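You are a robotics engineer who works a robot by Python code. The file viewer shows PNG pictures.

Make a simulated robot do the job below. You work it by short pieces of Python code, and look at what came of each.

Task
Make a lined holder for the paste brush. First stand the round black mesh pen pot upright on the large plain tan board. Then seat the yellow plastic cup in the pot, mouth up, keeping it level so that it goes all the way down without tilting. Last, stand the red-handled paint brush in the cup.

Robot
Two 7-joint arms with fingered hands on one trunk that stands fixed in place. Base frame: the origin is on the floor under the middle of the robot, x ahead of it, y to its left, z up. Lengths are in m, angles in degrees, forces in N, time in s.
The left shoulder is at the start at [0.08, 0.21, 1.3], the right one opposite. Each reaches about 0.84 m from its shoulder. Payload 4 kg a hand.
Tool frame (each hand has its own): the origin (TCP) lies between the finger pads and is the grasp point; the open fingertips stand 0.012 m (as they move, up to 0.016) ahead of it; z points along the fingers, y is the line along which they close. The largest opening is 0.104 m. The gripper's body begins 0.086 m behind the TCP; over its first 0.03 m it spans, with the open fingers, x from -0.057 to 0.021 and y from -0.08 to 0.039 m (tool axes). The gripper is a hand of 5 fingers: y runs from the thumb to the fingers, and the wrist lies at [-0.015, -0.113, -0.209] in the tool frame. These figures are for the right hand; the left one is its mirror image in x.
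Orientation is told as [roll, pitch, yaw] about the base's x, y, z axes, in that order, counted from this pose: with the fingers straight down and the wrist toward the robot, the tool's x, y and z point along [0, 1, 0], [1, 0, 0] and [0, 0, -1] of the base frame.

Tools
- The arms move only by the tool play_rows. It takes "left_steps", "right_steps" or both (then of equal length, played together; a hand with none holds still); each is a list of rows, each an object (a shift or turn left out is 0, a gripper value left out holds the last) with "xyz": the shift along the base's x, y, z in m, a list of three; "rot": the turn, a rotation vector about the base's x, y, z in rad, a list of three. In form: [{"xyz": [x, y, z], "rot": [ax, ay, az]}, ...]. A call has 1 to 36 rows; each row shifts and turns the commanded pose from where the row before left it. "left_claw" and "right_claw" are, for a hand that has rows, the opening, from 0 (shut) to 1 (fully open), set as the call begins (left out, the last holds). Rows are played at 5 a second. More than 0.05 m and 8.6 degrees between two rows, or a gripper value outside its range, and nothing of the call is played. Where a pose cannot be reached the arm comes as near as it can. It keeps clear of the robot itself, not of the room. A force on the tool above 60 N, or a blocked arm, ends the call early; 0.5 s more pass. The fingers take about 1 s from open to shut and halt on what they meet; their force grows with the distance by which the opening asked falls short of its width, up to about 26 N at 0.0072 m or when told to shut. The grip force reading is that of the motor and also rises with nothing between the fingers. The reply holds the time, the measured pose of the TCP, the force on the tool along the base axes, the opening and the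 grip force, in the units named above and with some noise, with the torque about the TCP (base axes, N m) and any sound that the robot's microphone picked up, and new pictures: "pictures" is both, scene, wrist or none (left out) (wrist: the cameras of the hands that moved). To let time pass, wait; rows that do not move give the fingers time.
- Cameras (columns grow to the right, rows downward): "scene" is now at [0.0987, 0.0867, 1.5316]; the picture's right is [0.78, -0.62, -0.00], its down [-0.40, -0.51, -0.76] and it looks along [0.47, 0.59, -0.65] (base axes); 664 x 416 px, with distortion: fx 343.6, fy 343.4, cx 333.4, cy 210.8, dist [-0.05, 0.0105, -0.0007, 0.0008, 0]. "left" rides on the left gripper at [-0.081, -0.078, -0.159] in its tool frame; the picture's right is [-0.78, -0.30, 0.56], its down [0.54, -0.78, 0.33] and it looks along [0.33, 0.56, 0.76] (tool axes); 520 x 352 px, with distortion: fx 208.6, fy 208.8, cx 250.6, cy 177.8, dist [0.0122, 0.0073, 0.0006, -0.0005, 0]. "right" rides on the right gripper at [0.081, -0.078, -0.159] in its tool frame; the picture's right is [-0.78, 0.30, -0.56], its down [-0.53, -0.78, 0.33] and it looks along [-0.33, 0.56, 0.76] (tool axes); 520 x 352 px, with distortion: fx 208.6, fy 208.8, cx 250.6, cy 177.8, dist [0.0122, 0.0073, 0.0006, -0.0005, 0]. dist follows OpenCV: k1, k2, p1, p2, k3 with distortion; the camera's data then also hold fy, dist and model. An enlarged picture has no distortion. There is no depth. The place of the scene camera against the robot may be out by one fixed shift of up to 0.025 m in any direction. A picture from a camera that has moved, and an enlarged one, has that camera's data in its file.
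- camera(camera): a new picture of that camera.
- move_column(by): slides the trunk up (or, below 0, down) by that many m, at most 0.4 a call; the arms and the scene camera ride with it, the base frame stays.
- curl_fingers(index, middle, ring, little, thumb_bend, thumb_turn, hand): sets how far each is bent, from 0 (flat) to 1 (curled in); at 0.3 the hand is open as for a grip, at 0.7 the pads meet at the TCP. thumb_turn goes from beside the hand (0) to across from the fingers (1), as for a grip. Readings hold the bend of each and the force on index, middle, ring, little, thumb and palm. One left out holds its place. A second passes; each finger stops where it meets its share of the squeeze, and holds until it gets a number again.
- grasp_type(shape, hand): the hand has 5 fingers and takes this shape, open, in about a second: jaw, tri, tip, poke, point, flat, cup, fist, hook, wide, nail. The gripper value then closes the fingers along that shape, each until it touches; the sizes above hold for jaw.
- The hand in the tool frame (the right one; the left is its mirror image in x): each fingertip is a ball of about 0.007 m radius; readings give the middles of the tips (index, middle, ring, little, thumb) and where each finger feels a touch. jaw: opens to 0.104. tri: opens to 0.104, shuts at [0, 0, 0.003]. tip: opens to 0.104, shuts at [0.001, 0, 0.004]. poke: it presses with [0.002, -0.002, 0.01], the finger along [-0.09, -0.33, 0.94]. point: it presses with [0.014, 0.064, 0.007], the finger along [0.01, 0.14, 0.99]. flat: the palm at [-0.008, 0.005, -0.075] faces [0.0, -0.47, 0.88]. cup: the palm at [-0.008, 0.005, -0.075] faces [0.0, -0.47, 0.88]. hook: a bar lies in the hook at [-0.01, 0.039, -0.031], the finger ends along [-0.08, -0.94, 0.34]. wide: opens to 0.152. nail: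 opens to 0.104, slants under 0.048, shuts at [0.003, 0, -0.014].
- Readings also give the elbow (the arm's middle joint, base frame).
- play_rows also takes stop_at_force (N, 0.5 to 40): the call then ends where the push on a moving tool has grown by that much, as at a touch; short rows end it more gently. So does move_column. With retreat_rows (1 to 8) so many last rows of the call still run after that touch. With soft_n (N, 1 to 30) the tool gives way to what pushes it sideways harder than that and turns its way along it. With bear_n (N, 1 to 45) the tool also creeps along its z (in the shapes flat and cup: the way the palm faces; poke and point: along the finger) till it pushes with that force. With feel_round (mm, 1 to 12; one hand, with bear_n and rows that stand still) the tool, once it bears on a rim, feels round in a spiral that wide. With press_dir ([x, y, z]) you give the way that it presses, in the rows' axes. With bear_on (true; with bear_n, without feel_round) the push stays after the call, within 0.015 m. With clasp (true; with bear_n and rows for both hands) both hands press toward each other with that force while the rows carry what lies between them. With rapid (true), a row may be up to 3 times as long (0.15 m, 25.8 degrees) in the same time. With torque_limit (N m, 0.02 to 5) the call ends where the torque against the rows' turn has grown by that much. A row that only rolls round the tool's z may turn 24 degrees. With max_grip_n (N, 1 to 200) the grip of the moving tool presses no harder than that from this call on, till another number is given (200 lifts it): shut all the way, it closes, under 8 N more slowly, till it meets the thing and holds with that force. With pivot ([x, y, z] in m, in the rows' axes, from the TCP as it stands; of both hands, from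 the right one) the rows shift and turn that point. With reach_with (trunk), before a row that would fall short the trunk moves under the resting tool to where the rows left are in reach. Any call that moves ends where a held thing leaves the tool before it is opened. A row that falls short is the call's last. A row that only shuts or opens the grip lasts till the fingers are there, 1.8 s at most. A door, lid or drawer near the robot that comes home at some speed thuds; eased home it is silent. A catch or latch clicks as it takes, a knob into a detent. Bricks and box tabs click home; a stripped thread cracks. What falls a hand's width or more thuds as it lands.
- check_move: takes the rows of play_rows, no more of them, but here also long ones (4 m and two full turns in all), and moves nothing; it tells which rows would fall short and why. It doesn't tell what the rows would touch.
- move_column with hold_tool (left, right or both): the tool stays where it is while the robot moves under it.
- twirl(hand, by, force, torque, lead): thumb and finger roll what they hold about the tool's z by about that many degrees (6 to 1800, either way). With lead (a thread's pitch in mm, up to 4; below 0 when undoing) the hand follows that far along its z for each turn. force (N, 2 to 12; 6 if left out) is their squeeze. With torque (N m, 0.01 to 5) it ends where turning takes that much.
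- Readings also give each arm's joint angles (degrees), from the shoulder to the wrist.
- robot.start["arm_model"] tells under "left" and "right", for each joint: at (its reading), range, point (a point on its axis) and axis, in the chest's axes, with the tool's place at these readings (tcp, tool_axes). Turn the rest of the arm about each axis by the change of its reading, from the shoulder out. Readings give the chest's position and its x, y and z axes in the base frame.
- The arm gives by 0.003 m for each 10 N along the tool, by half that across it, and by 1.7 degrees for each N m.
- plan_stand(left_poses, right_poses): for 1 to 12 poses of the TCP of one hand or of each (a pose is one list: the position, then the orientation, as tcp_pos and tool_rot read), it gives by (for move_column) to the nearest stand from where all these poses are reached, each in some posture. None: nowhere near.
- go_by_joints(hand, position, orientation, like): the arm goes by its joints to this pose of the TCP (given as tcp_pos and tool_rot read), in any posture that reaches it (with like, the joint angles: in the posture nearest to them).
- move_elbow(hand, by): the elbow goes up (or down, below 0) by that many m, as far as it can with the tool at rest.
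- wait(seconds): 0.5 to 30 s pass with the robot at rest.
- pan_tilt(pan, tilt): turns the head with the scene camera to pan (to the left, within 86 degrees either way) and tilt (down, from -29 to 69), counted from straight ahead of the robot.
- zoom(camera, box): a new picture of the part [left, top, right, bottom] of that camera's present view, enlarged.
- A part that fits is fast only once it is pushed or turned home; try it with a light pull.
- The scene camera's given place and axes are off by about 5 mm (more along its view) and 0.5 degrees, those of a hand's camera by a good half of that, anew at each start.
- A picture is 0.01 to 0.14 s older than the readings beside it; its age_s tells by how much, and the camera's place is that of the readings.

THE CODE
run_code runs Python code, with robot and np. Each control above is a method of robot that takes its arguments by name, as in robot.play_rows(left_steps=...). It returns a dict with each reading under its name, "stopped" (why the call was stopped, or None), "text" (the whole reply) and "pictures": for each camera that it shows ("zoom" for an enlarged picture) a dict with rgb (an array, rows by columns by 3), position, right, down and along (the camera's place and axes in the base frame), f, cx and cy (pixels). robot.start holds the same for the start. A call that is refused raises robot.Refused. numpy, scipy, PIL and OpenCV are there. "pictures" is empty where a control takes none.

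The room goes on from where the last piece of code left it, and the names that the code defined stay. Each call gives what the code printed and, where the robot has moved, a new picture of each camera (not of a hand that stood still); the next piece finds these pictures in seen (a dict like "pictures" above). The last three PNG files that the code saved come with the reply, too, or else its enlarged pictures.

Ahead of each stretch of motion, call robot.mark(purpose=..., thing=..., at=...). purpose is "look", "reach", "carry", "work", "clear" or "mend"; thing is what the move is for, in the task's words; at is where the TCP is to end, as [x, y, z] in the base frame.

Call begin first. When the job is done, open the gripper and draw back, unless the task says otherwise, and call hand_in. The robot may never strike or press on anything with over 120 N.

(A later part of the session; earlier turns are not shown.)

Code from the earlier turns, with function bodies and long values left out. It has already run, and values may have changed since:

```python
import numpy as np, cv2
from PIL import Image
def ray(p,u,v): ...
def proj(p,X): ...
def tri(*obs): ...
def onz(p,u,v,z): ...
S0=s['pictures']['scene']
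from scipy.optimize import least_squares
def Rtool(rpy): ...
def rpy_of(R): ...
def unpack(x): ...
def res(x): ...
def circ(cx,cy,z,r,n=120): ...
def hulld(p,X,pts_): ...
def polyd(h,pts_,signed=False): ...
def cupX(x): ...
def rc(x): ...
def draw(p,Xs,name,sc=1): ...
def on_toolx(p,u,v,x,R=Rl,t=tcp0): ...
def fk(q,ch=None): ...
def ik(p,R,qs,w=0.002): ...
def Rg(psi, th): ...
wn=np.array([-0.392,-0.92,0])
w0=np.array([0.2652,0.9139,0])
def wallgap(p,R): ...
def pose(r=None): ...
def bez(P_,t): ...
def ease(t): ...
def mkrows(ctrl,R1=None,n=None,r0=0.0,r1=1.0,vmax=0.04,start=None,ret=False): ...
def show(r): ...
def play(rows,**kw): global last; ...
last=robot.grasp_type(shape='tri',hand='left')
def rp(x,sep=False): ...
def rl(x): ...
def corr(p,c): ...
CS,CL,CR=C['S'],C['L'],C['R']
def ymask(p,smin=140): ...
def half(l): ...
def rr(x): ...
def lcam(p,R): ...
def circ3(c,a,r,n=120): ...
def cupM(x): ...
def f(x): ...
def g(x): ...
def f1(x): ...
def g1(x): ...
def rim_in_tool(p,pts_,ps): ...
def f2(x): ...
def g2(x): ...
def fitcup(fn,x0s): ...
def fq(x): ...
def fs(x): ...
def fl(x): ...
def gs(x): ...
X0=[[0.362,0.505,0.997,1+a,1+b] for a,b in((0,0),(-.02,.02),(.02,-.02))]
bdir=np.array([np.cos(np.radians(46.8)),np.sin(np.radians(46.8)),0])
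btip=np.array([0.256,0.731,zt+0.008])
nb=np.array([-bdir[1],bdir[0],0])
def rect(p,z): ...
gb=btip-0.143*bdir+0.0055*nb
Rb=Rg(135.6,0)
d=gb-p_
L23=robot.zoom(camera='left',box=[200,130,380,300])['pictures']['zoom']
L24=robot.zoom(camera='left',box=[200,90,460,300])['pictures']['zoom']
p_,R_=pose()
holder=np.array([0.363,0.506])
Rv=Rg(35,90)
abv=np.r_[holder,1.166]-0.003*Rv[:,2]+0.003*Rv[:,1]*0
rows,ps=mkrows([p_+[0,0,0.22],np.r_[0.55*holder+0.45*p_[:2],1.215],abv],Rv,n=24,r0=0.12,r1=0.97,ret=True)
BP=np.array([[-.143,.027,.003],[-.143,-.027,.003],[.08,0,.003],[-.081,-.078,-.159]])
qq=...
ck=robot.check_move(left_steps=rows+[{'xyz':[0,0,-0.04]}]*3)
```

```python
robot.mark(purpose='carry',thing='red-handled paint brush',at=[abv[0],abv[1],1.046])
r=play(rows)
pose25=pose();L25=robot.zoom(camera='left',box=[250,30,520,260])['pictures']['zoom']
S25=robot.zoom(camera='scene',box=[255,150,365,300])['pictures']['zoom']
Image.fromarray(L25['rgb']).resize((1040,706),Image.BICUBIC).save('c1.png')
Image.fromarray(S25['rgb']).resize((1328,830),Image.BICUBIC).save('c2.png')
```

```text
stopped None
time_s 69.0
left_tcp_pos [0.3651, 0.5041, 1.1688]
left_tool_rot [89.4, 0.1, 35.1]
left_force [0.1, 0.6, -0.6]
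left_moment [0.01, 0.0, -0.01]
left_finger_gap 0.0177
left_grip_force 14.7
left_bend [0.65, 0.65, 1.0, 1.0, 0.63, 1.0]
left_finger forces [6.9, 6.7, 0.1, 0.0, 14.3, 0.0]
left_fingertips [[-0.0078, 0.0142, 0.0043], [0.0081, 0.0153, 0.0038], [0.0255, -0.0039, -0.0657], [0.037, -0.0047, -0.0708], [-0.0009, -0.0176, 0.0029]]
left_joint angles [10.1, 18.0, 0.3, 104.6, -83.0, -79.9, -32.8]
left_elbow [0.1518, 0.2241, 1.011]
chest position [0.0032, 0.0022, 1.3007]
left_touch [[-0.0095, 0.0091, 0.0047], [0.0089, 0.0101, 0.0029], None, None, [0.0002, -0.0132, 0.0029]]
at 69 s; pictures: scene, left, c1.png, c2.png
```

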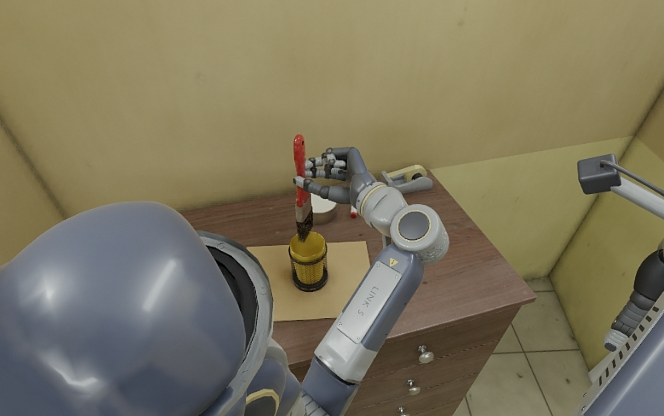

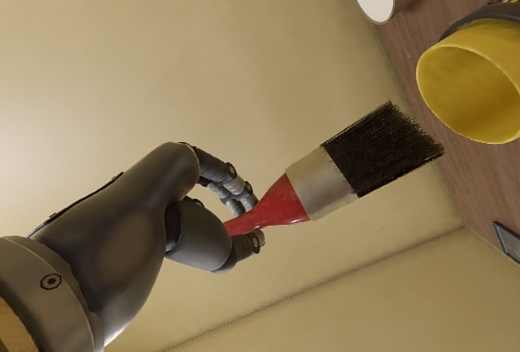

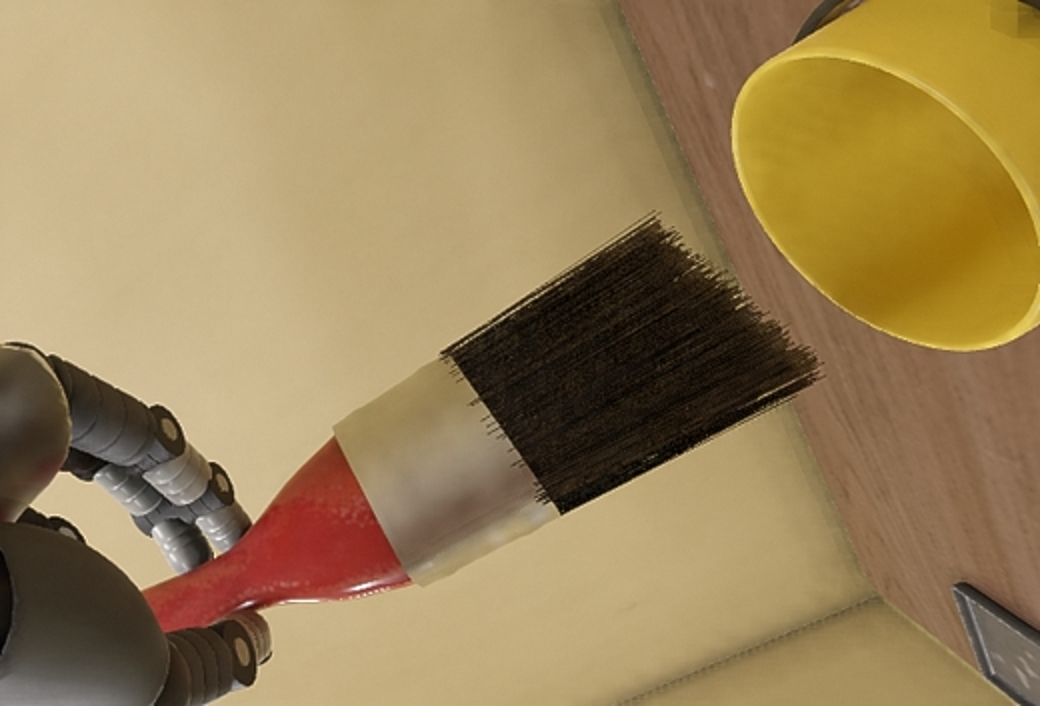

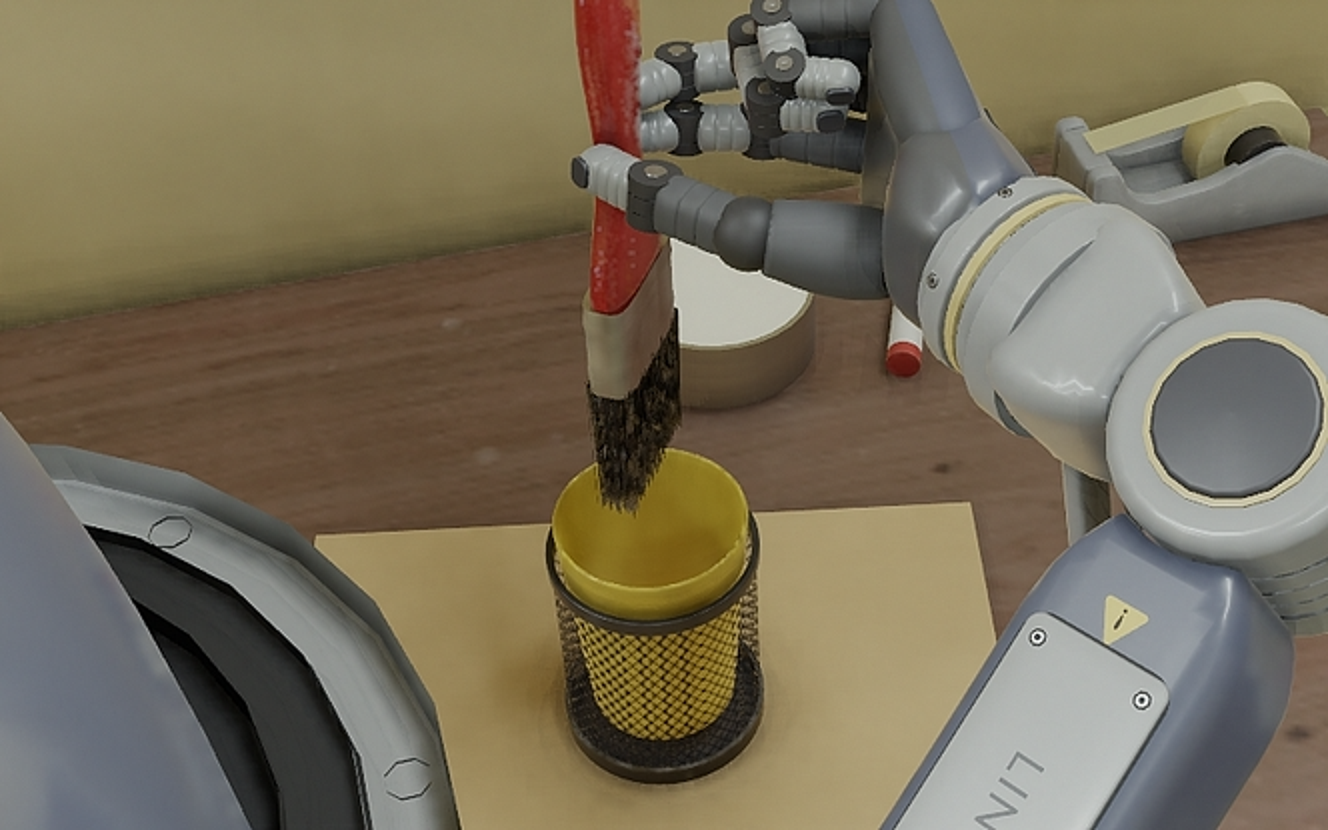

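```python
V25=dict(seen)
Ps=corr(S25,CS);Pl=corr(L25,CL)
def T2(a,b): return tri((Pl,*half([a])[0]),(Ps,*half([b])[0]))
A=T2((660,214),(668,424));B=T2((820,373),(620,508));print(A,B,np.linalg.norm(A[0]-B[0]))
tipc=(A[0]+B[0])/2;print('tip centre',tipc)
Cn=T2((420,582),(605,315));print('ferrule near',Cn)
rimL=half([(731,135),(745,82),(775,60),(820,52),(880,62),(945,100),(1000,160),(1035,225),(745,195),(790,260),(850,315),(910,343),(965,351),(1015,338)])
rimS=half([(552,520),(562,490),(590,465),(690,453),(725,470),(745,500),(745,530),(720,568),(680,586),(640,591),(600,580),(565,553)])
def h(x):
    T=circ(x[0],x[1],x[2],0.0368);return np.r_[0.6*polyd(proj(Pl,T),rimL),polyd(proj(Ps,T),rimS)]
o=least_squares(h,[0.363,0.506,0.998],x_scale=0.01);rim25=o.x;print('rim',rim25,np.round(o.fun,1))
p_,R_=pose25
print('tip in tool',R_.T@(tipc-p_),'offset',rim25-tipc, 'in tool',R_.T@(rim25-tipc))
```

```text
(array([0.3856, 0.5268, 1.0187]), [0.0008, 0.0008]) (array([0.3421, 0.4955, 1.0234]), [0.0014, 0.0014]) 0.05381250862484734
tip centre [0.3639 0.5112 1.021 ]
ferrule near (array([0.3424, 0.4928, 1.1173]), [0.0002, 0.0002])
rim [0.3643 0.5099 0.9943] [ 1.   1.5  0.8  0.6  1.4  1.2  0.4  0.6  0.9  0.1  0.8  0.7  0.9  2.1
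  1.   1.5  1.2  0.1  0.  -0.8 -1.   0.3 -0.2  0.1 -1.2 -1.1]
tip in tool [-0.1477  0.0033  0.008 ] offset [ 0.0004 -0.0012 -0.0267] in tool [-0.0267 -0.0003 -0.001 ]
at 69 s; pictures: none, as the robot has not moved
```

```python
p_,R_=pose()
t1=np.r_[p_[:2]+(rim25-tipc)[:2],1.095]
robot.mark(purpose='carry',thing='red-handled paint brush',at=[t1[0],t1[1],1.046])
r=play(mkrows([t1],Rv,n=6))
pose26=pose();L26=robot.zoom(camera='left',box=[250,30,520,260])['pictures']['zoom']
S26=robot.zoom(camera='scene',box=[262,190,352,297])['pictures']['zoom']
Image.fromarray(L26['rgb']).resize((1040,706),Image.BICUBIC).save('c1.png')
Image.fromarray(S26['rgb']).resize((1328,830),Image.BICUBIC).save('c2.png')
```

```text
stopped None
time_s 70.5
left_tcp_pos [0.3658, 0.5034, 1.0938]
left_tool_rot [90.0, 0.1, 34.8]
left_force [0.4, -0.3, -1.7]
left_moment [-0.01, -0.04, -0.02]
left_finger_gap 0.0176
left_grip_force 15.4
left_bend [0.65, 0.65, 1.0, 1.0, 0.63, 1.0]
left_finger forces [7.5, 6.8, 0.1, 0.1, 14.4, 0.0]
left_fingertips [[-0.0078, 0.0142, 0.0043], [0.0095, 0.0156, 0.0032], [0.0255, -0.0039, -0.0657], [0.037, -0.0047, -0.0708], [-0.0008, -0.0166, 0.0027]]
left_joint angles [10.1, 10.3, -0.1, 97.2, -86.1, -78.3, -17.8]
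left_elbow [0.1116, 0.2125, 0.9976]
chest position [0.0029, 0.0022, 1.3007]
left_touch [[-0.0102, 0.0087, 0.0044], [0.0087, 0.0099, 0.0024], None, None, [0.0006, -0.0117, 0.0031]]
at 71 s; pictures: scene, left, c1.png, c2.png
```

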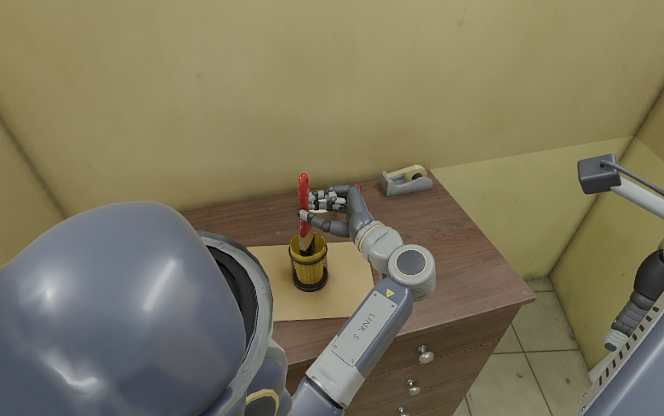

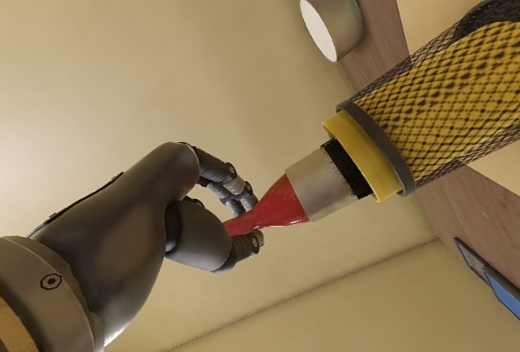

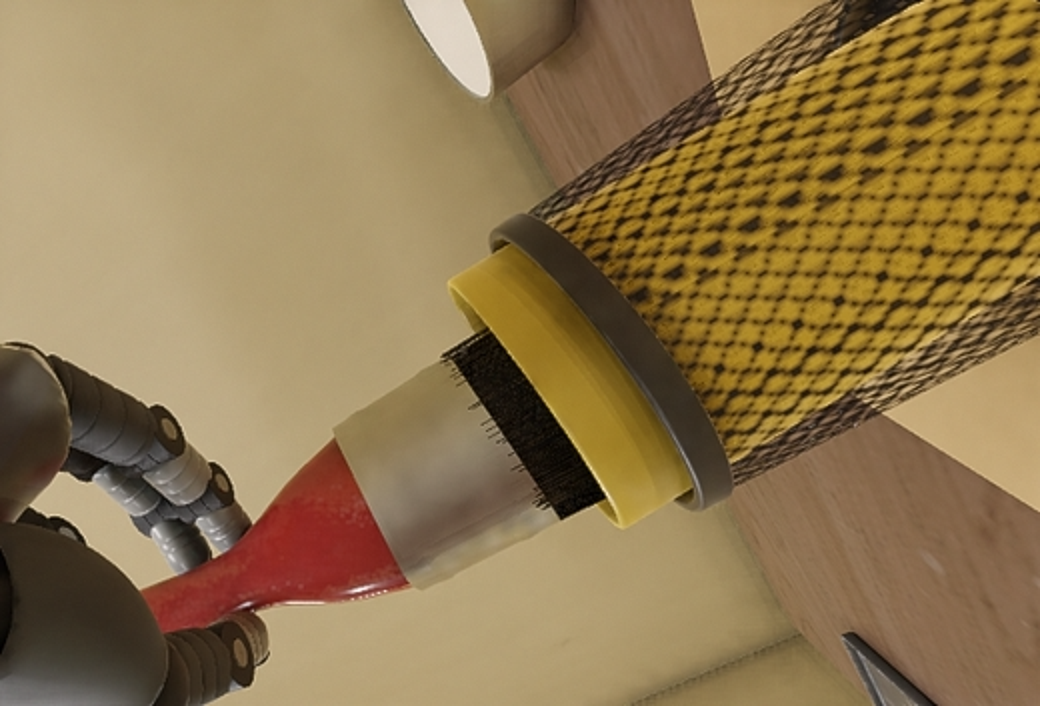

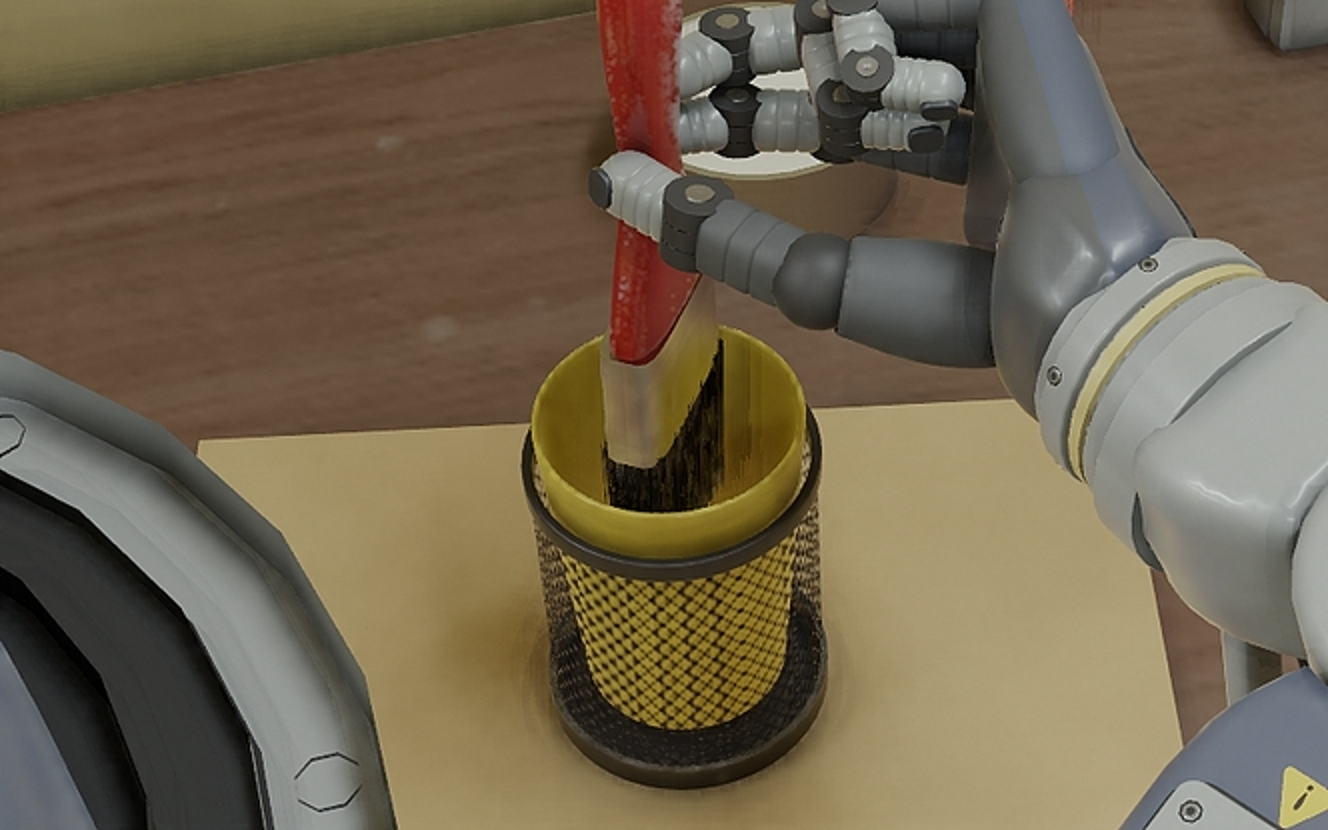

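```python
V26=dict(seen)
Ps=corr(S26,CS);Pl=corr(L26,CL)
rimS=half([(531,420),(543,380),(575,348),(740,331),(775,350),(798,380),(806,420),(793,460),(760,493),(712,513),(660,518),(600,508),(552,478)])
silS=half([(565,560),(580,630),(598,690),(625,715),(675,729),(730,720),(770,690),(787,640),(796,550)])
ptS=half([(528,428),(521,465),(812,410),(821,445)]);ptSi=half([(532,480),(555,518),(595,545),(665,559),(725,550),(778,514),(808,465)]);pbS=half([(549,680),(567,733),(608,770),(675,787),(740,778),(797,740),(828,665)])
o=fitcup(fs,X0);print('scene cup',o.x[:3],np.degrees(o.x[3:]-1),np.std(o.fun));cs_=o.x
o=least_squares(gs,[0.362,0.505,0.984],x_scale=0.01);print('scene pot',o.x,np.std(o.fun),cs_[:3]-o.x)
a=cv2.resize(V25['scene']['rgb'][215:305,265:355],None,fx=7,fy=7,interpolation=cv2.INTER_CUBIC);b=cv2.resize(V26['scene']['rgb'][215:305,265:355],None,fx=7,fy=7,interpolation=cv2.INTER_CUBIC)
Image.fromarray(np.hstack([a,b])).save('c1.png')
L26b=robot.zoom(camera='left',box=[330,0,520,200])['pictures']['zoom']
Image.fromarray(L26b['rgb']).resize((1040,706),Image.BICUBIC).save('c2.png')
r=robot.wait(seconds=0.5) if False else None
```

```text
scene cup [0.3609 0.5048 1.0005] [ 0.3447 -0.1387] 0.7061388696784366
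scene pot [0.3619 0.5072 0.9836] 0.5066005602782442 [-0.0011 -0.0024  0.0168]
at 71 s; pictures: c1.png, c2.png
```

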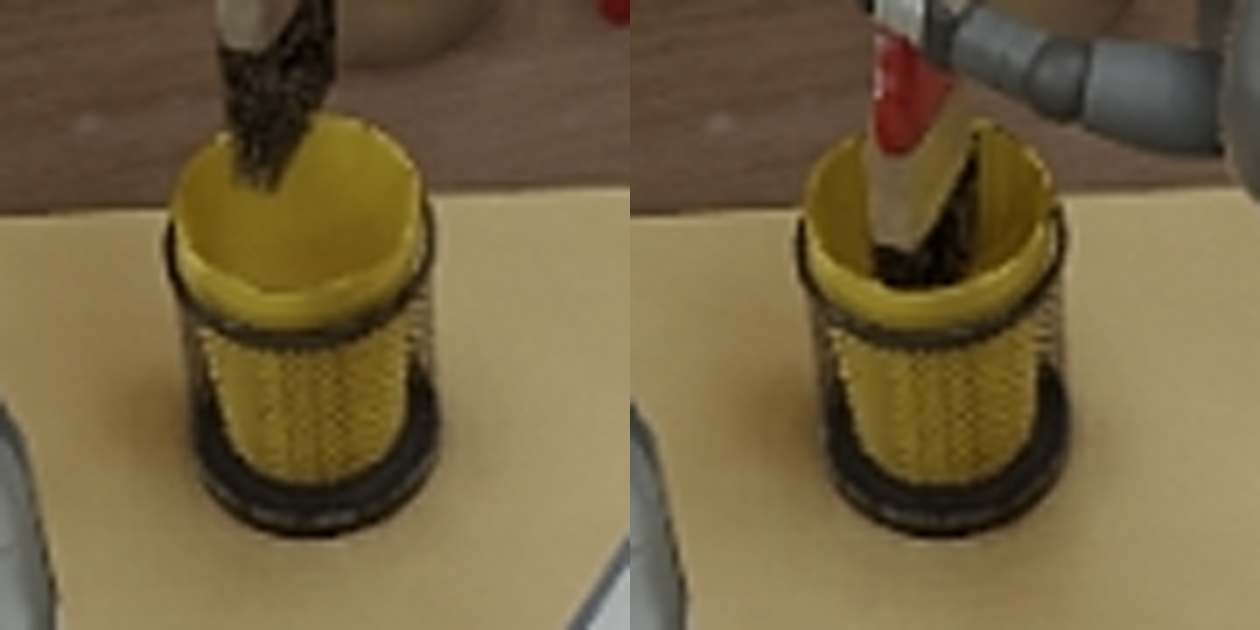

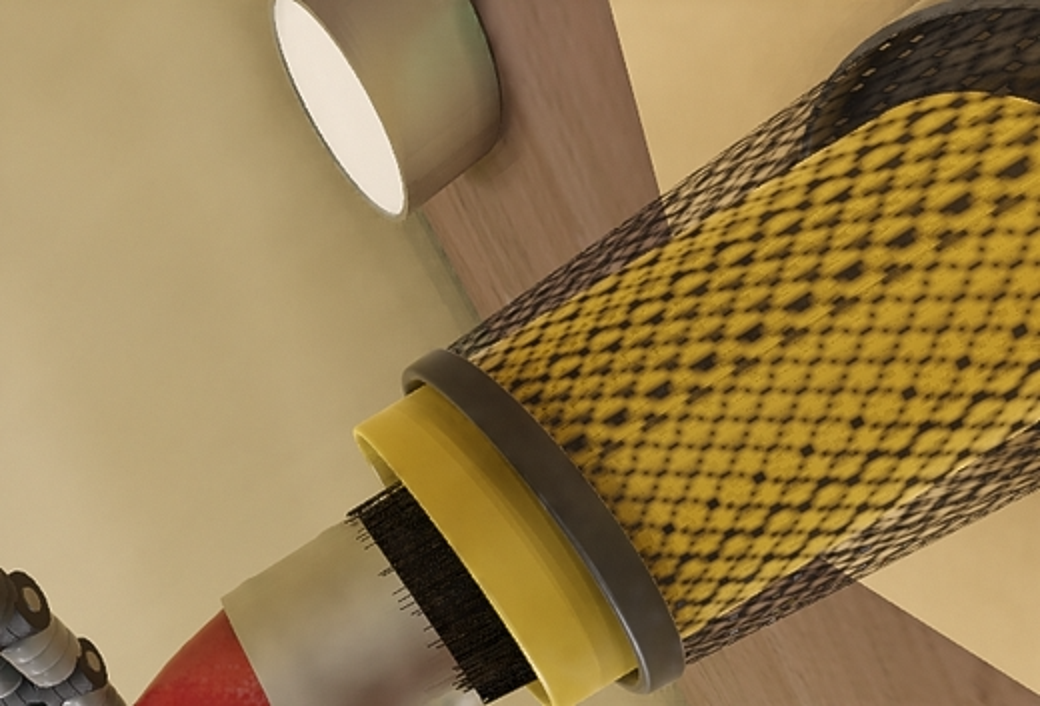

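```python
def az(p,pt):
    o,r_=ray(p,*half([pt])[0]);return o,np.arctan2(r_[1],r_[0])
def line(p,a,b):
    o,x=az(p,a);_,y=az(p,b);m=(x+y)/2;return o,m,abs(x-y)
def inter(l1,l2):
    A=np.array([[-np.sin(l[1]),np.cos(l[1])] for l in(l1,l2)]);b=np.array([A[0]@l1[0][:2],A[1]@l2[0][:2]]);return np.linalg.solve(A,b)
cupL=line(Pl,(447,286),(623,528));cupS=line(Ps,(531,420),(806,420))
brL=line(Pl,(478,331),(598,503));brS=line(Ps,(603,450),(722,365))
ferL=line(Pl,(333,429),(416,590));ferS=line(Ps,(602,345),(716,285))
cc=inter(cupL,cupS);bb=inter(brL,brS);ff=inter(ferL,ferS)
p_,R_=pose26
print('cup',cc,'bristles',bb,'ferrule',ff,'tcp',p_)
print('offset',cc-bb,R_.T@np.r_[cc-bb,0])
```

```text
cup [0.363  0.5084] bristles [0.3599 0.5069] ferrule [0.3608 0.5061] tcp [0.3658 0.5034 1.0938]
offset [0.0031 0.0015] [ 0.      0.0034 -0.0005]
at 71 s; pictures: none, as the robot has not moved
```

```python
rows=[{'xyz':[0.002,0.001,-0.004]},{'xyz':[0.001,0.0005,-0.005]}]+[{'xyz':[0,0,-0.005]}]*6+[{'xyz':[0,0,-0.003]}]*6
r=play(rows,stop_at_force=2.5)
pose27=pose();L27=robot.zoom(camera='left',box=[250,30,520,260])['pictures']['zoom']
S27=robot.zoom(camera='scene',box=[262,190,352,297])['pictures']['zoom']
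Image.fromarray(L27['rgb']).resize((1040,706),Image.BICUBIC).save('c1.png')
Image.fromarray(S27['rgb']).resize((1328,830),Image.BICUBIC).save('c2.png')
```

```text
stopped stopped in row 13 (left hand): the force on the tool changed by as much as was asked; the commanded pose now lies on the row's line, as far along as the tool got
time_s 73.6
left_tcp_pos [0.3675, 0.5037, 1.0449]
left_tool_rot [90.3, 0.1, 34.7]
left_force [-0.6, -0.3, 1.9]
left_moment [0.02, -0.03, -0.02]
left_finger_gap 0.0176
left_grip_force 14.4
left_bend [0.65, 0.65, 1.0, 1.0, 0.63, 1.0]
left_finger forces [8.0, 6.5, 0.1, 0.0, 14.4, 0.0]
left_fingertips [[-0.0078, 0.0142, 0.0043], [0.0095, 0.0156, 0.0032], [0.0255, -0.0039, -0.0657], [0.037, -0.0047, -0.0708], [-0.0008, -0.0166, 0.0027]]
left_joint angles [10.3, 8.1, -0.2, 89.7, -88.4, -77.7, -8.0]
left_elbow [0.1034, 0.2162, 1.0035]
chest position [0.0028, 0.0021, 1.3007]
left_touch [[-0.0082, 0.0102, 0.0036], [0.0091, 0.0105, 0.0029], None, None, [0.0014, -0.0127, 0.0029]]
at 74 s; pictures: scene, left, c1.png, c2.png
```

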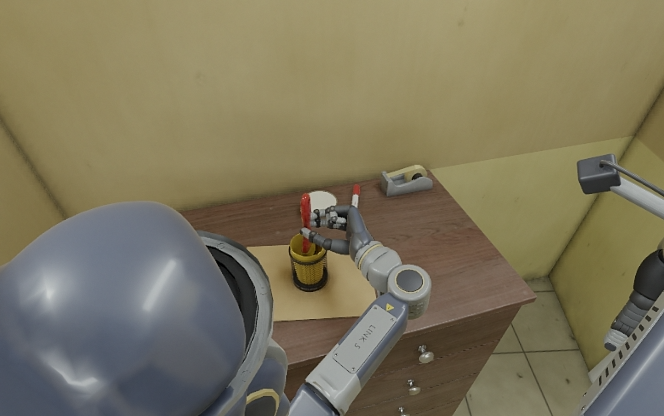

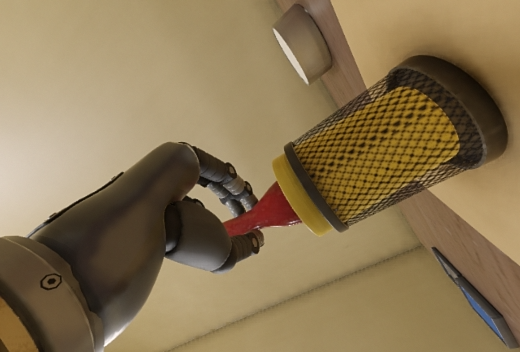

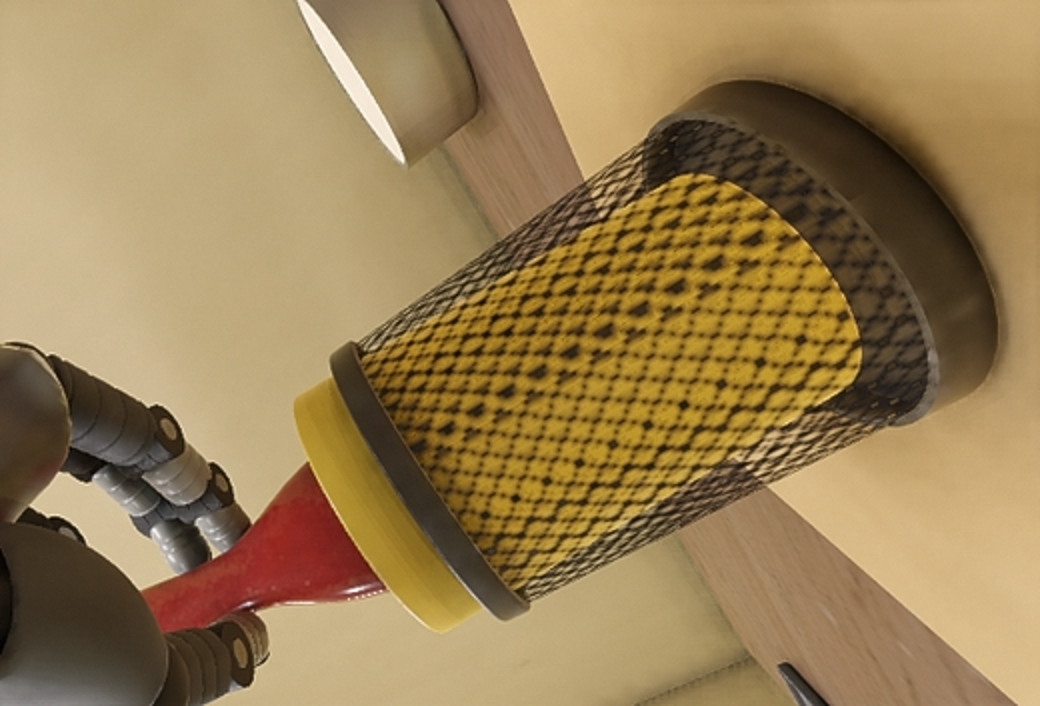

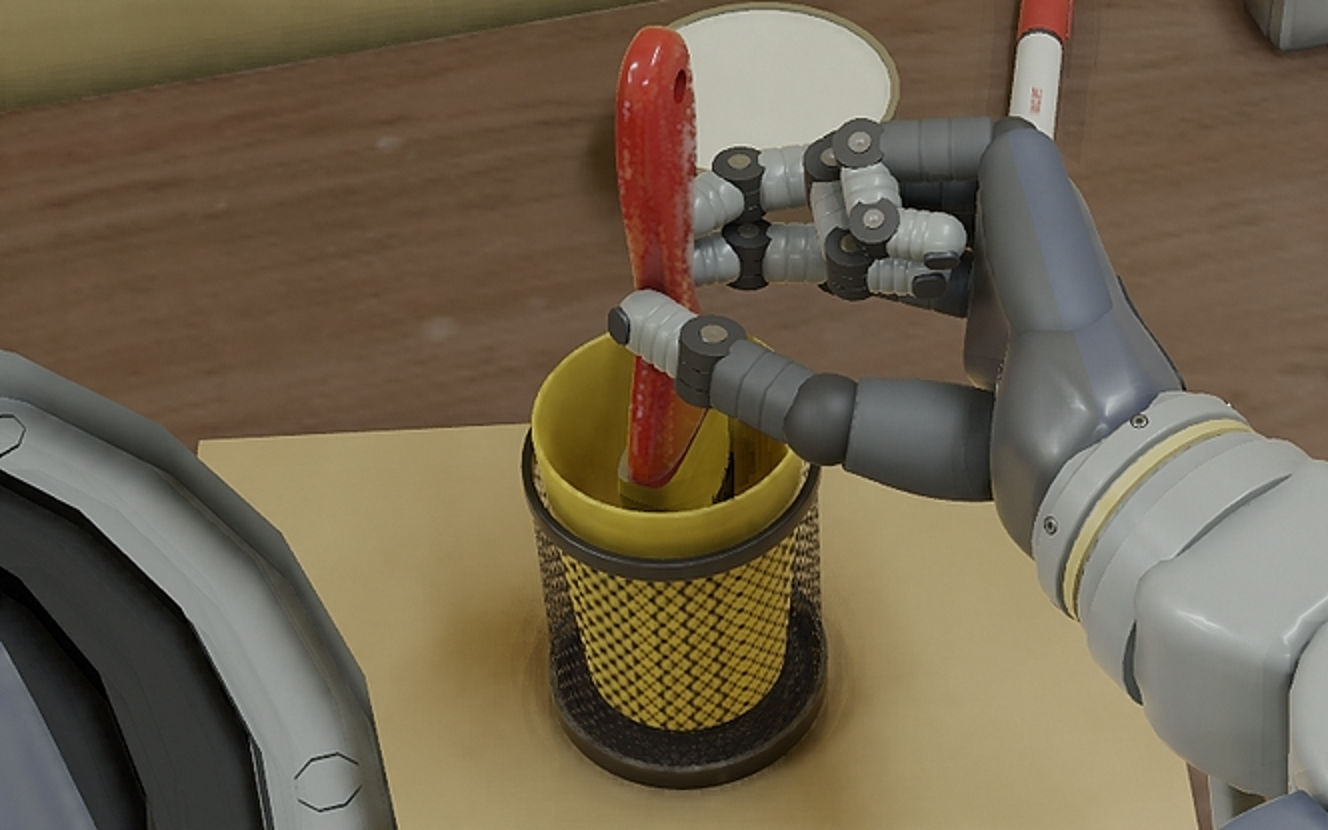

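```python
V27=dict(seen)
Pl=corr(L27,CL)
base=half([(745,79),(800,88),(860,118),(915,165),(965,232),(993,295),(998,340),(988,378)])
bandtop=half([(690,112),(740,122),(800,160),(860,225),(910,295),(936,355),(932,405)])
ptop=half([(330,362),(345,402),(380,470),(430,543),(480,600),(505,620)])
pbandlow=half([(356,350),(375,400),(420,475),(470,545),(520,598)])
crim=half([(294,408),(305,455),(345,535),(390,595),(430,630)])
csil=half([(400,375),(500,298),(600,225),(680,176),(720,177),(770,205),(820,260),(853,320),(861,360),(845,390),(760,440),(650,508),(540,575)])
def ff_(x):
    cx,cy,zb_,hb,hp,hl,zc,tx,ty=x
    T,A=cupM(np.r_[cx,cy,zc,tx-1,ty-1])
    return np.r_[polyd(proj(Pl,circ(cx,cy,zb_,0.0407)),base),polyd(proj(Pl,circ(cx,cy,zb_+hb,0.0409)),bandtop),polyd(proj(Pl,circ(cx,cy,zb_+hp,0.0409)),ptop),
      polyd(proj(Pl,circ(cx,cy,zb_+hl,0.0409)),pbandlow),polyd(proj(Pl,T),crim),hulld(Pl,A,csil)]
o=least_squares(ff_,[0.363,0.507,0.885,0.01,0.097,0.09,0.998,1,1],x_scale=0.01,loss='soft_l1');print(o.x,np.round(o.fun,1))
x=o.x;print('cup rim over pot',x[6]-x[2]-x[4],'cup bottom over base',x[6]-0.0995-x[2],np.degrees(x[7:]-1))
draw(Pl,[circ(x[0],x[1],x[2],0.0407),circ(x[0],x[1],x[2]+x[3],0.0409),circ(x[0],x[1],x[2]+x[4],0.0409),cupM(np.r_[x[0],x[1],x[6],x[7]-1,x[8]-1])[1]],'c1.png',2)
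```

```text
[0.3649 0.5023 0.8862 0.0095 0.0955 0.0892 0.996  1.0003 1.0023] [-0.8  0.5  1.5  1.3 -0.  -0.6 -1.5 -0.9 -0.2  1.3  0.8 -1.8 -0.9  0.7
 -0.1  0.9  0.4 -1.  -0.4  1.6  1.5  2.3 -0.6 -1.1 -0.4  2.5  1.5 -0.1
 -1.6 -1.1  0.1 17.7  9.6  3.2 -0.1 -1.2 -0.7  0.7  0.5 -1.3 -1.9  0.6
  0.2  0.3]
cup rim over pot 0.014288753007282523 cup bottom over base 0.01029192669064427 [0.0164 0.131 ]
at 74 s; pictures: c1.png
```

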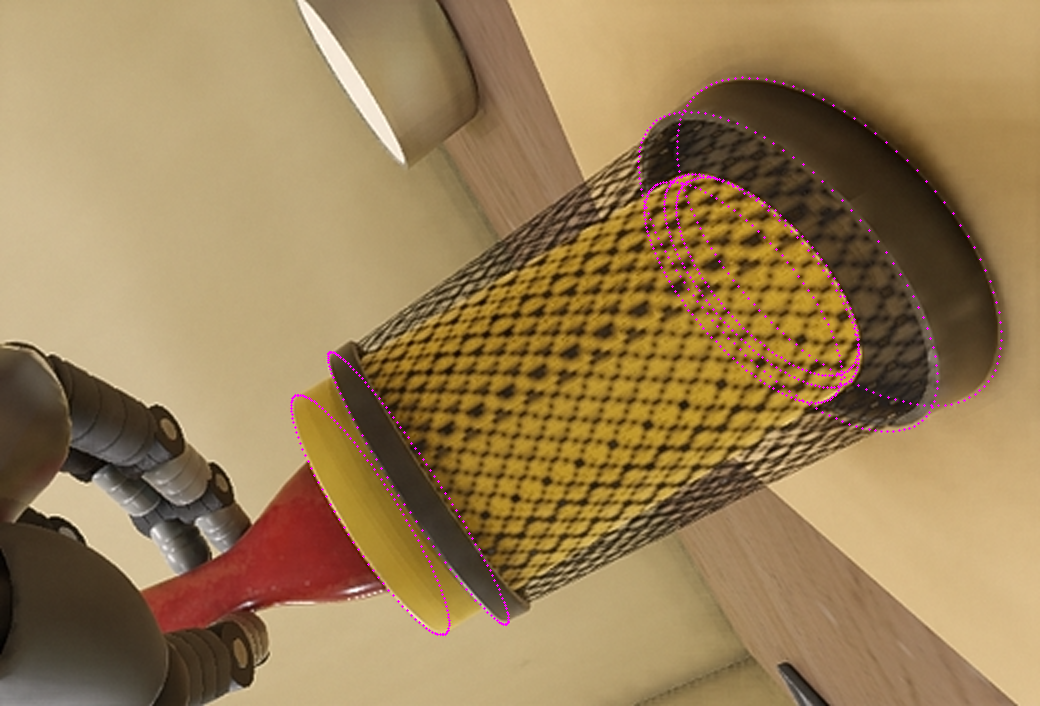

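```python
p_,R_=pose()
end=p_-0.095*R_[:,2]-0.02*R_[:,1]+[0,0,0.035]
rows=[{},{},{}]+mkrows([p_-0.05*R_[:,2],end],R_,n=6)
ck=robot.check_move(left_steps=rows);print(ck['text'])
if 'every row is in reach' in ck['text']:
    robot.mark(purpose='clear',thing='red-handled paint brush',at=end.tolist())
    r=play(rows,left_claw=0.8)
    print([l for l in r['text'].split('\n') if 'sound' in l or 'heard' in l])
    pose28=pose();L28=robot.zoom(camera='left',box=[150,20,480,260])['pictures']['zoom']
    S28=robot.zoom(camera='scene',box=[262,180,352,297])['pictures']['zoom']
    Image.fromarray(L28['rgb']).resize((1040,706),Image.BICUBIC).save('c1.png')
    Image.fromarray(S28['rgb']).resize((1328,830),Image.BICUBIC).save('c2.png')
```

```text
every row is in reach
left fingertips at the last pose, as now bent (base frame): [[0.415, 0.426, 1.072], [0.416, 0.426, 1.089], [0.44, 0.358, 1.104], [0.442, 0.354, 1.116], [0.39, 0.407, 1.08]]
stopped None
time_s 77.5
left_tcp_pos [0.4058, 0.4159, 1.0803]
left_tool_rot [90.3, 0.2, 34.7]
left_force [-1.0, -0.4, -0.8]
left_moment [0.01, -0.01, 0.02]
left_finger_gap 0.0846
left_grip_force 0.1
left_bend [0.38, 0.38, 0.95, 0.96, 0.37, 0.99]
left_finger forces [0.1, 0.0, 0.0, 0.0, 0.1, 0.1]
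left_fingertips [[-0.0092, 0.0485, 0.0038], [0.01, 0.0484, 0.0039], [0.0245, -0.0065, -0.056], [0.0361, -0.008, -0.0625], [-0.0001, -0.0498, 0.0022]]
left_joint angles [-0.3, 16.1, -6.3, 87.4, -89.3, -94.3, -13.6]
left_elbow [0.1422, 0.2114, 1.0084]
chest position [0.003, 0.0018, 1.3007]
[]
at 77 s; pictures: scene, left, c1.png, c2.png
```

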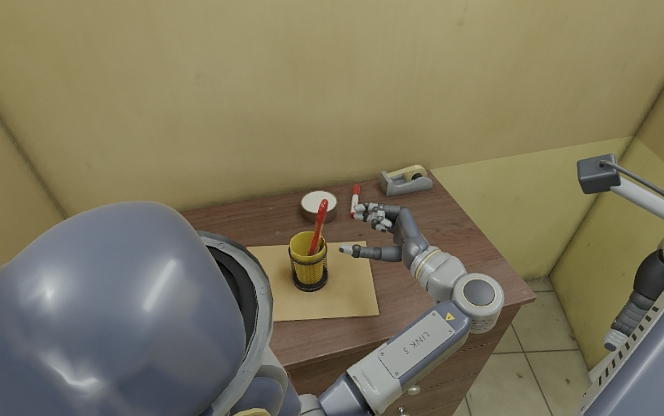

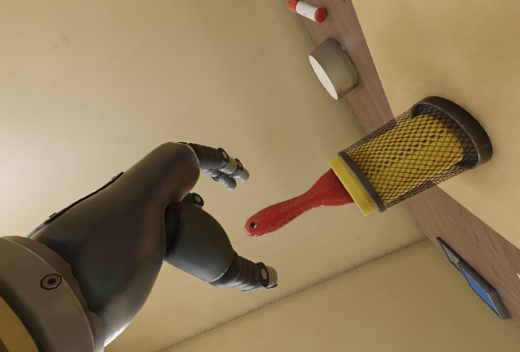

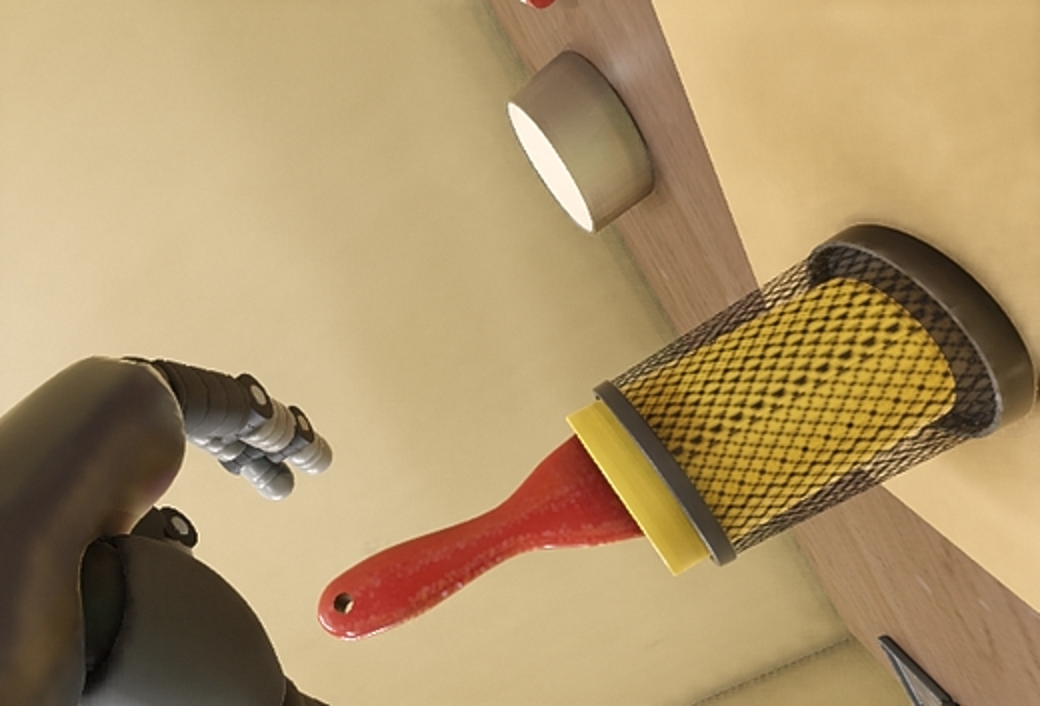

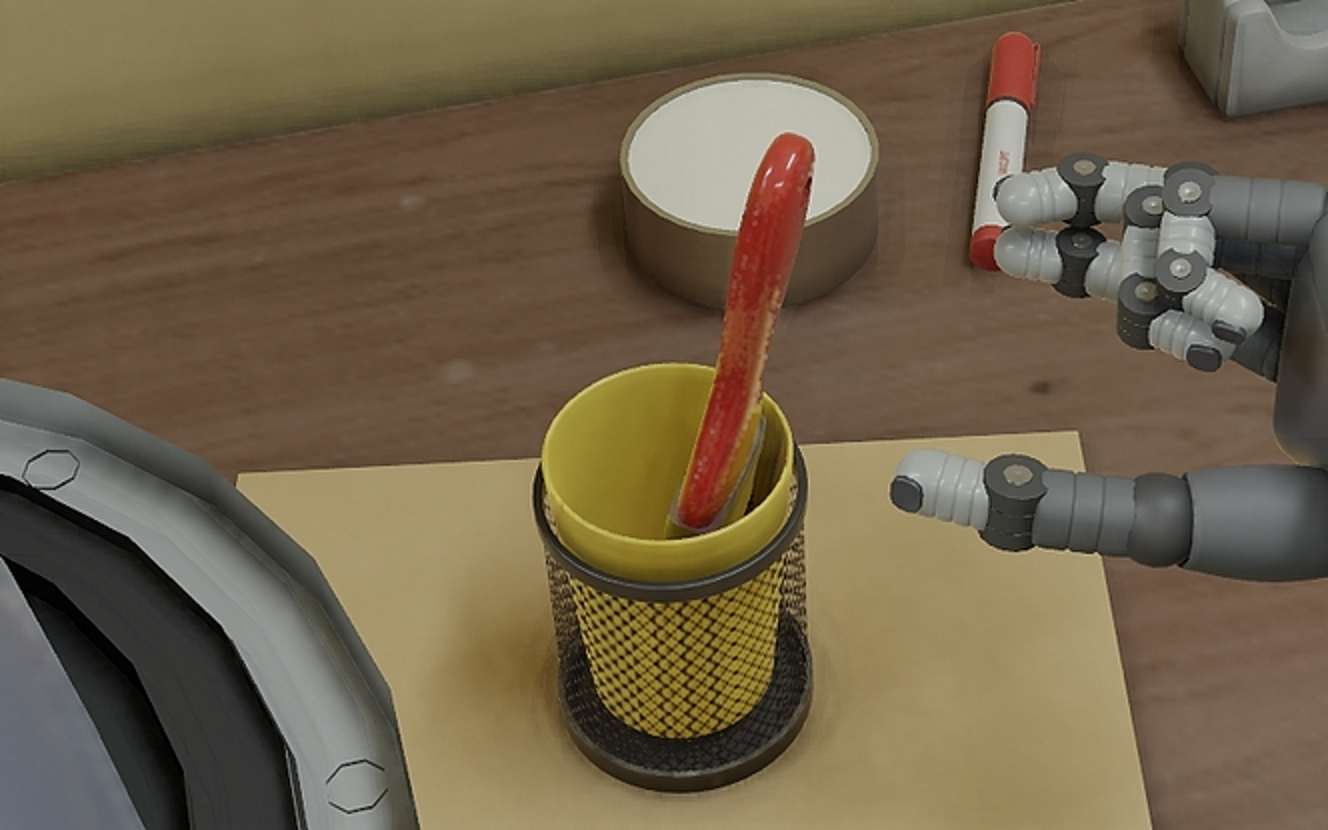

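```python
import time
time.sleep(2)
S29=robot.zoom(camera='scene',box=[262,180,352,297])['pictures']['zoom']
Ps=corr(S28,CS);Pl=corr(L28,CL)
top=T2((320,620),(793,140));print('handle top',top)
v=top[0]-np.r_[holder,0.90];print('lean',np.degrees(np.arctan2(np.linalg.norm(v[:2]),v[2])),'len',np.linalg.norm(v))
p_,R_=pose();tp=p_+np.array(last['left_fingertips'])@R_.T
ax=np.r_[holder,0.90]+np.linspace(0,1,50)[:,None]*v
print('fingertips to brush axis',np.linalg.norm(tp[:,None]-ax[None],axis=2).min(1))
def redc(p):
    im=p['rgb'].astype(int)[:280,300:440];m=(im[...,0]>130)&(im[...,0]>2.2*im[...,1]);y,x=np.nonzero(m);return x.mean().round(1),y.mean().round(1),m.sum()
print(redc(S28),redc(S29))
F=robot.camera(camera='scene')['pictures']['scene']
Image.fromarray(np.vstack([S0['rgb'][140:340,160:560],F['rgb'][140:340,160:560]])).resize((1000,1000),Image.BICUBIC).save('c1.png')
```

```text
handle top (array([0.387 , 0.4752, 1.1216]), [0.0005, 0.0005])
lean 9.994063953231496 len 0.22505907394591493
fingertips to brush axis [0.0705 0.0674 0.1194 0.125  0.0929]
(np.float64(74.9), np.float64(147.4), np.int64(1955)) (np.float64(74.9), np.float64(147.3), np.int64(1946))
at 77 s; pictures: c1.png
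```

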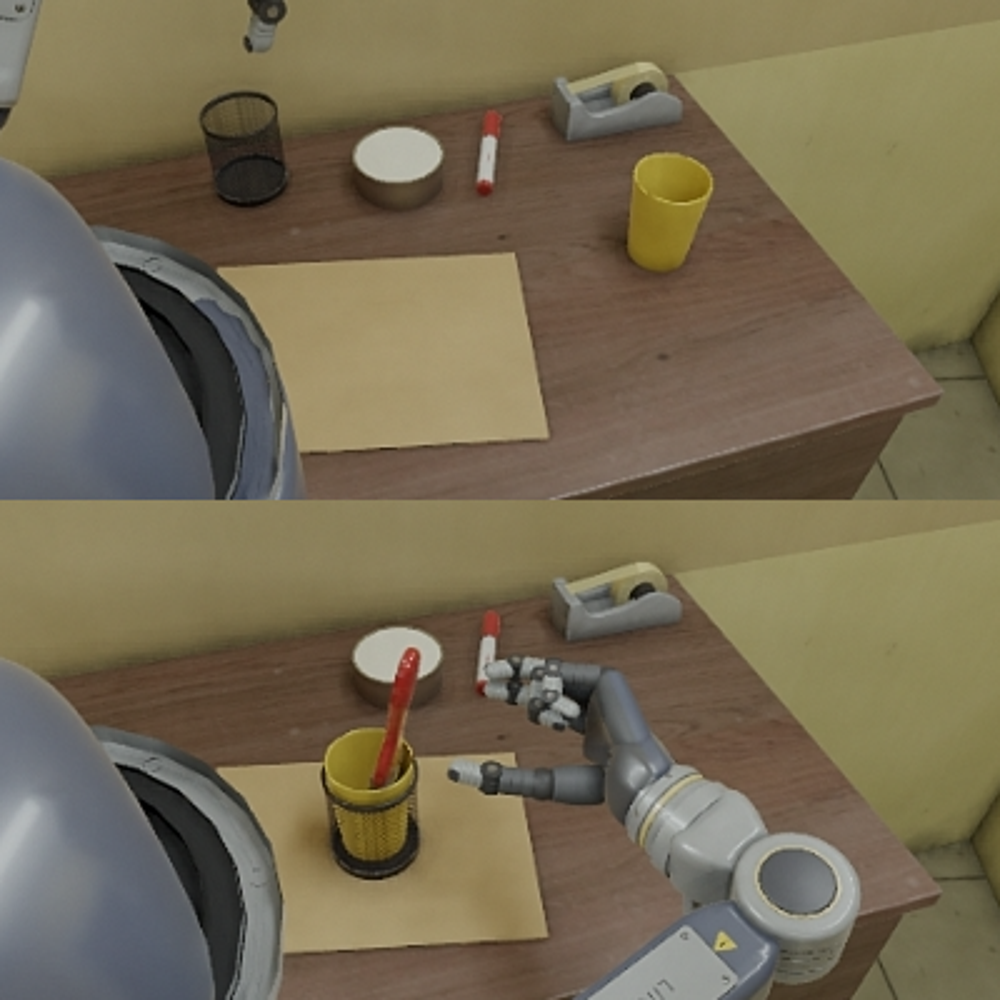

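Request:
hand_in()

```text
Handed in.
```

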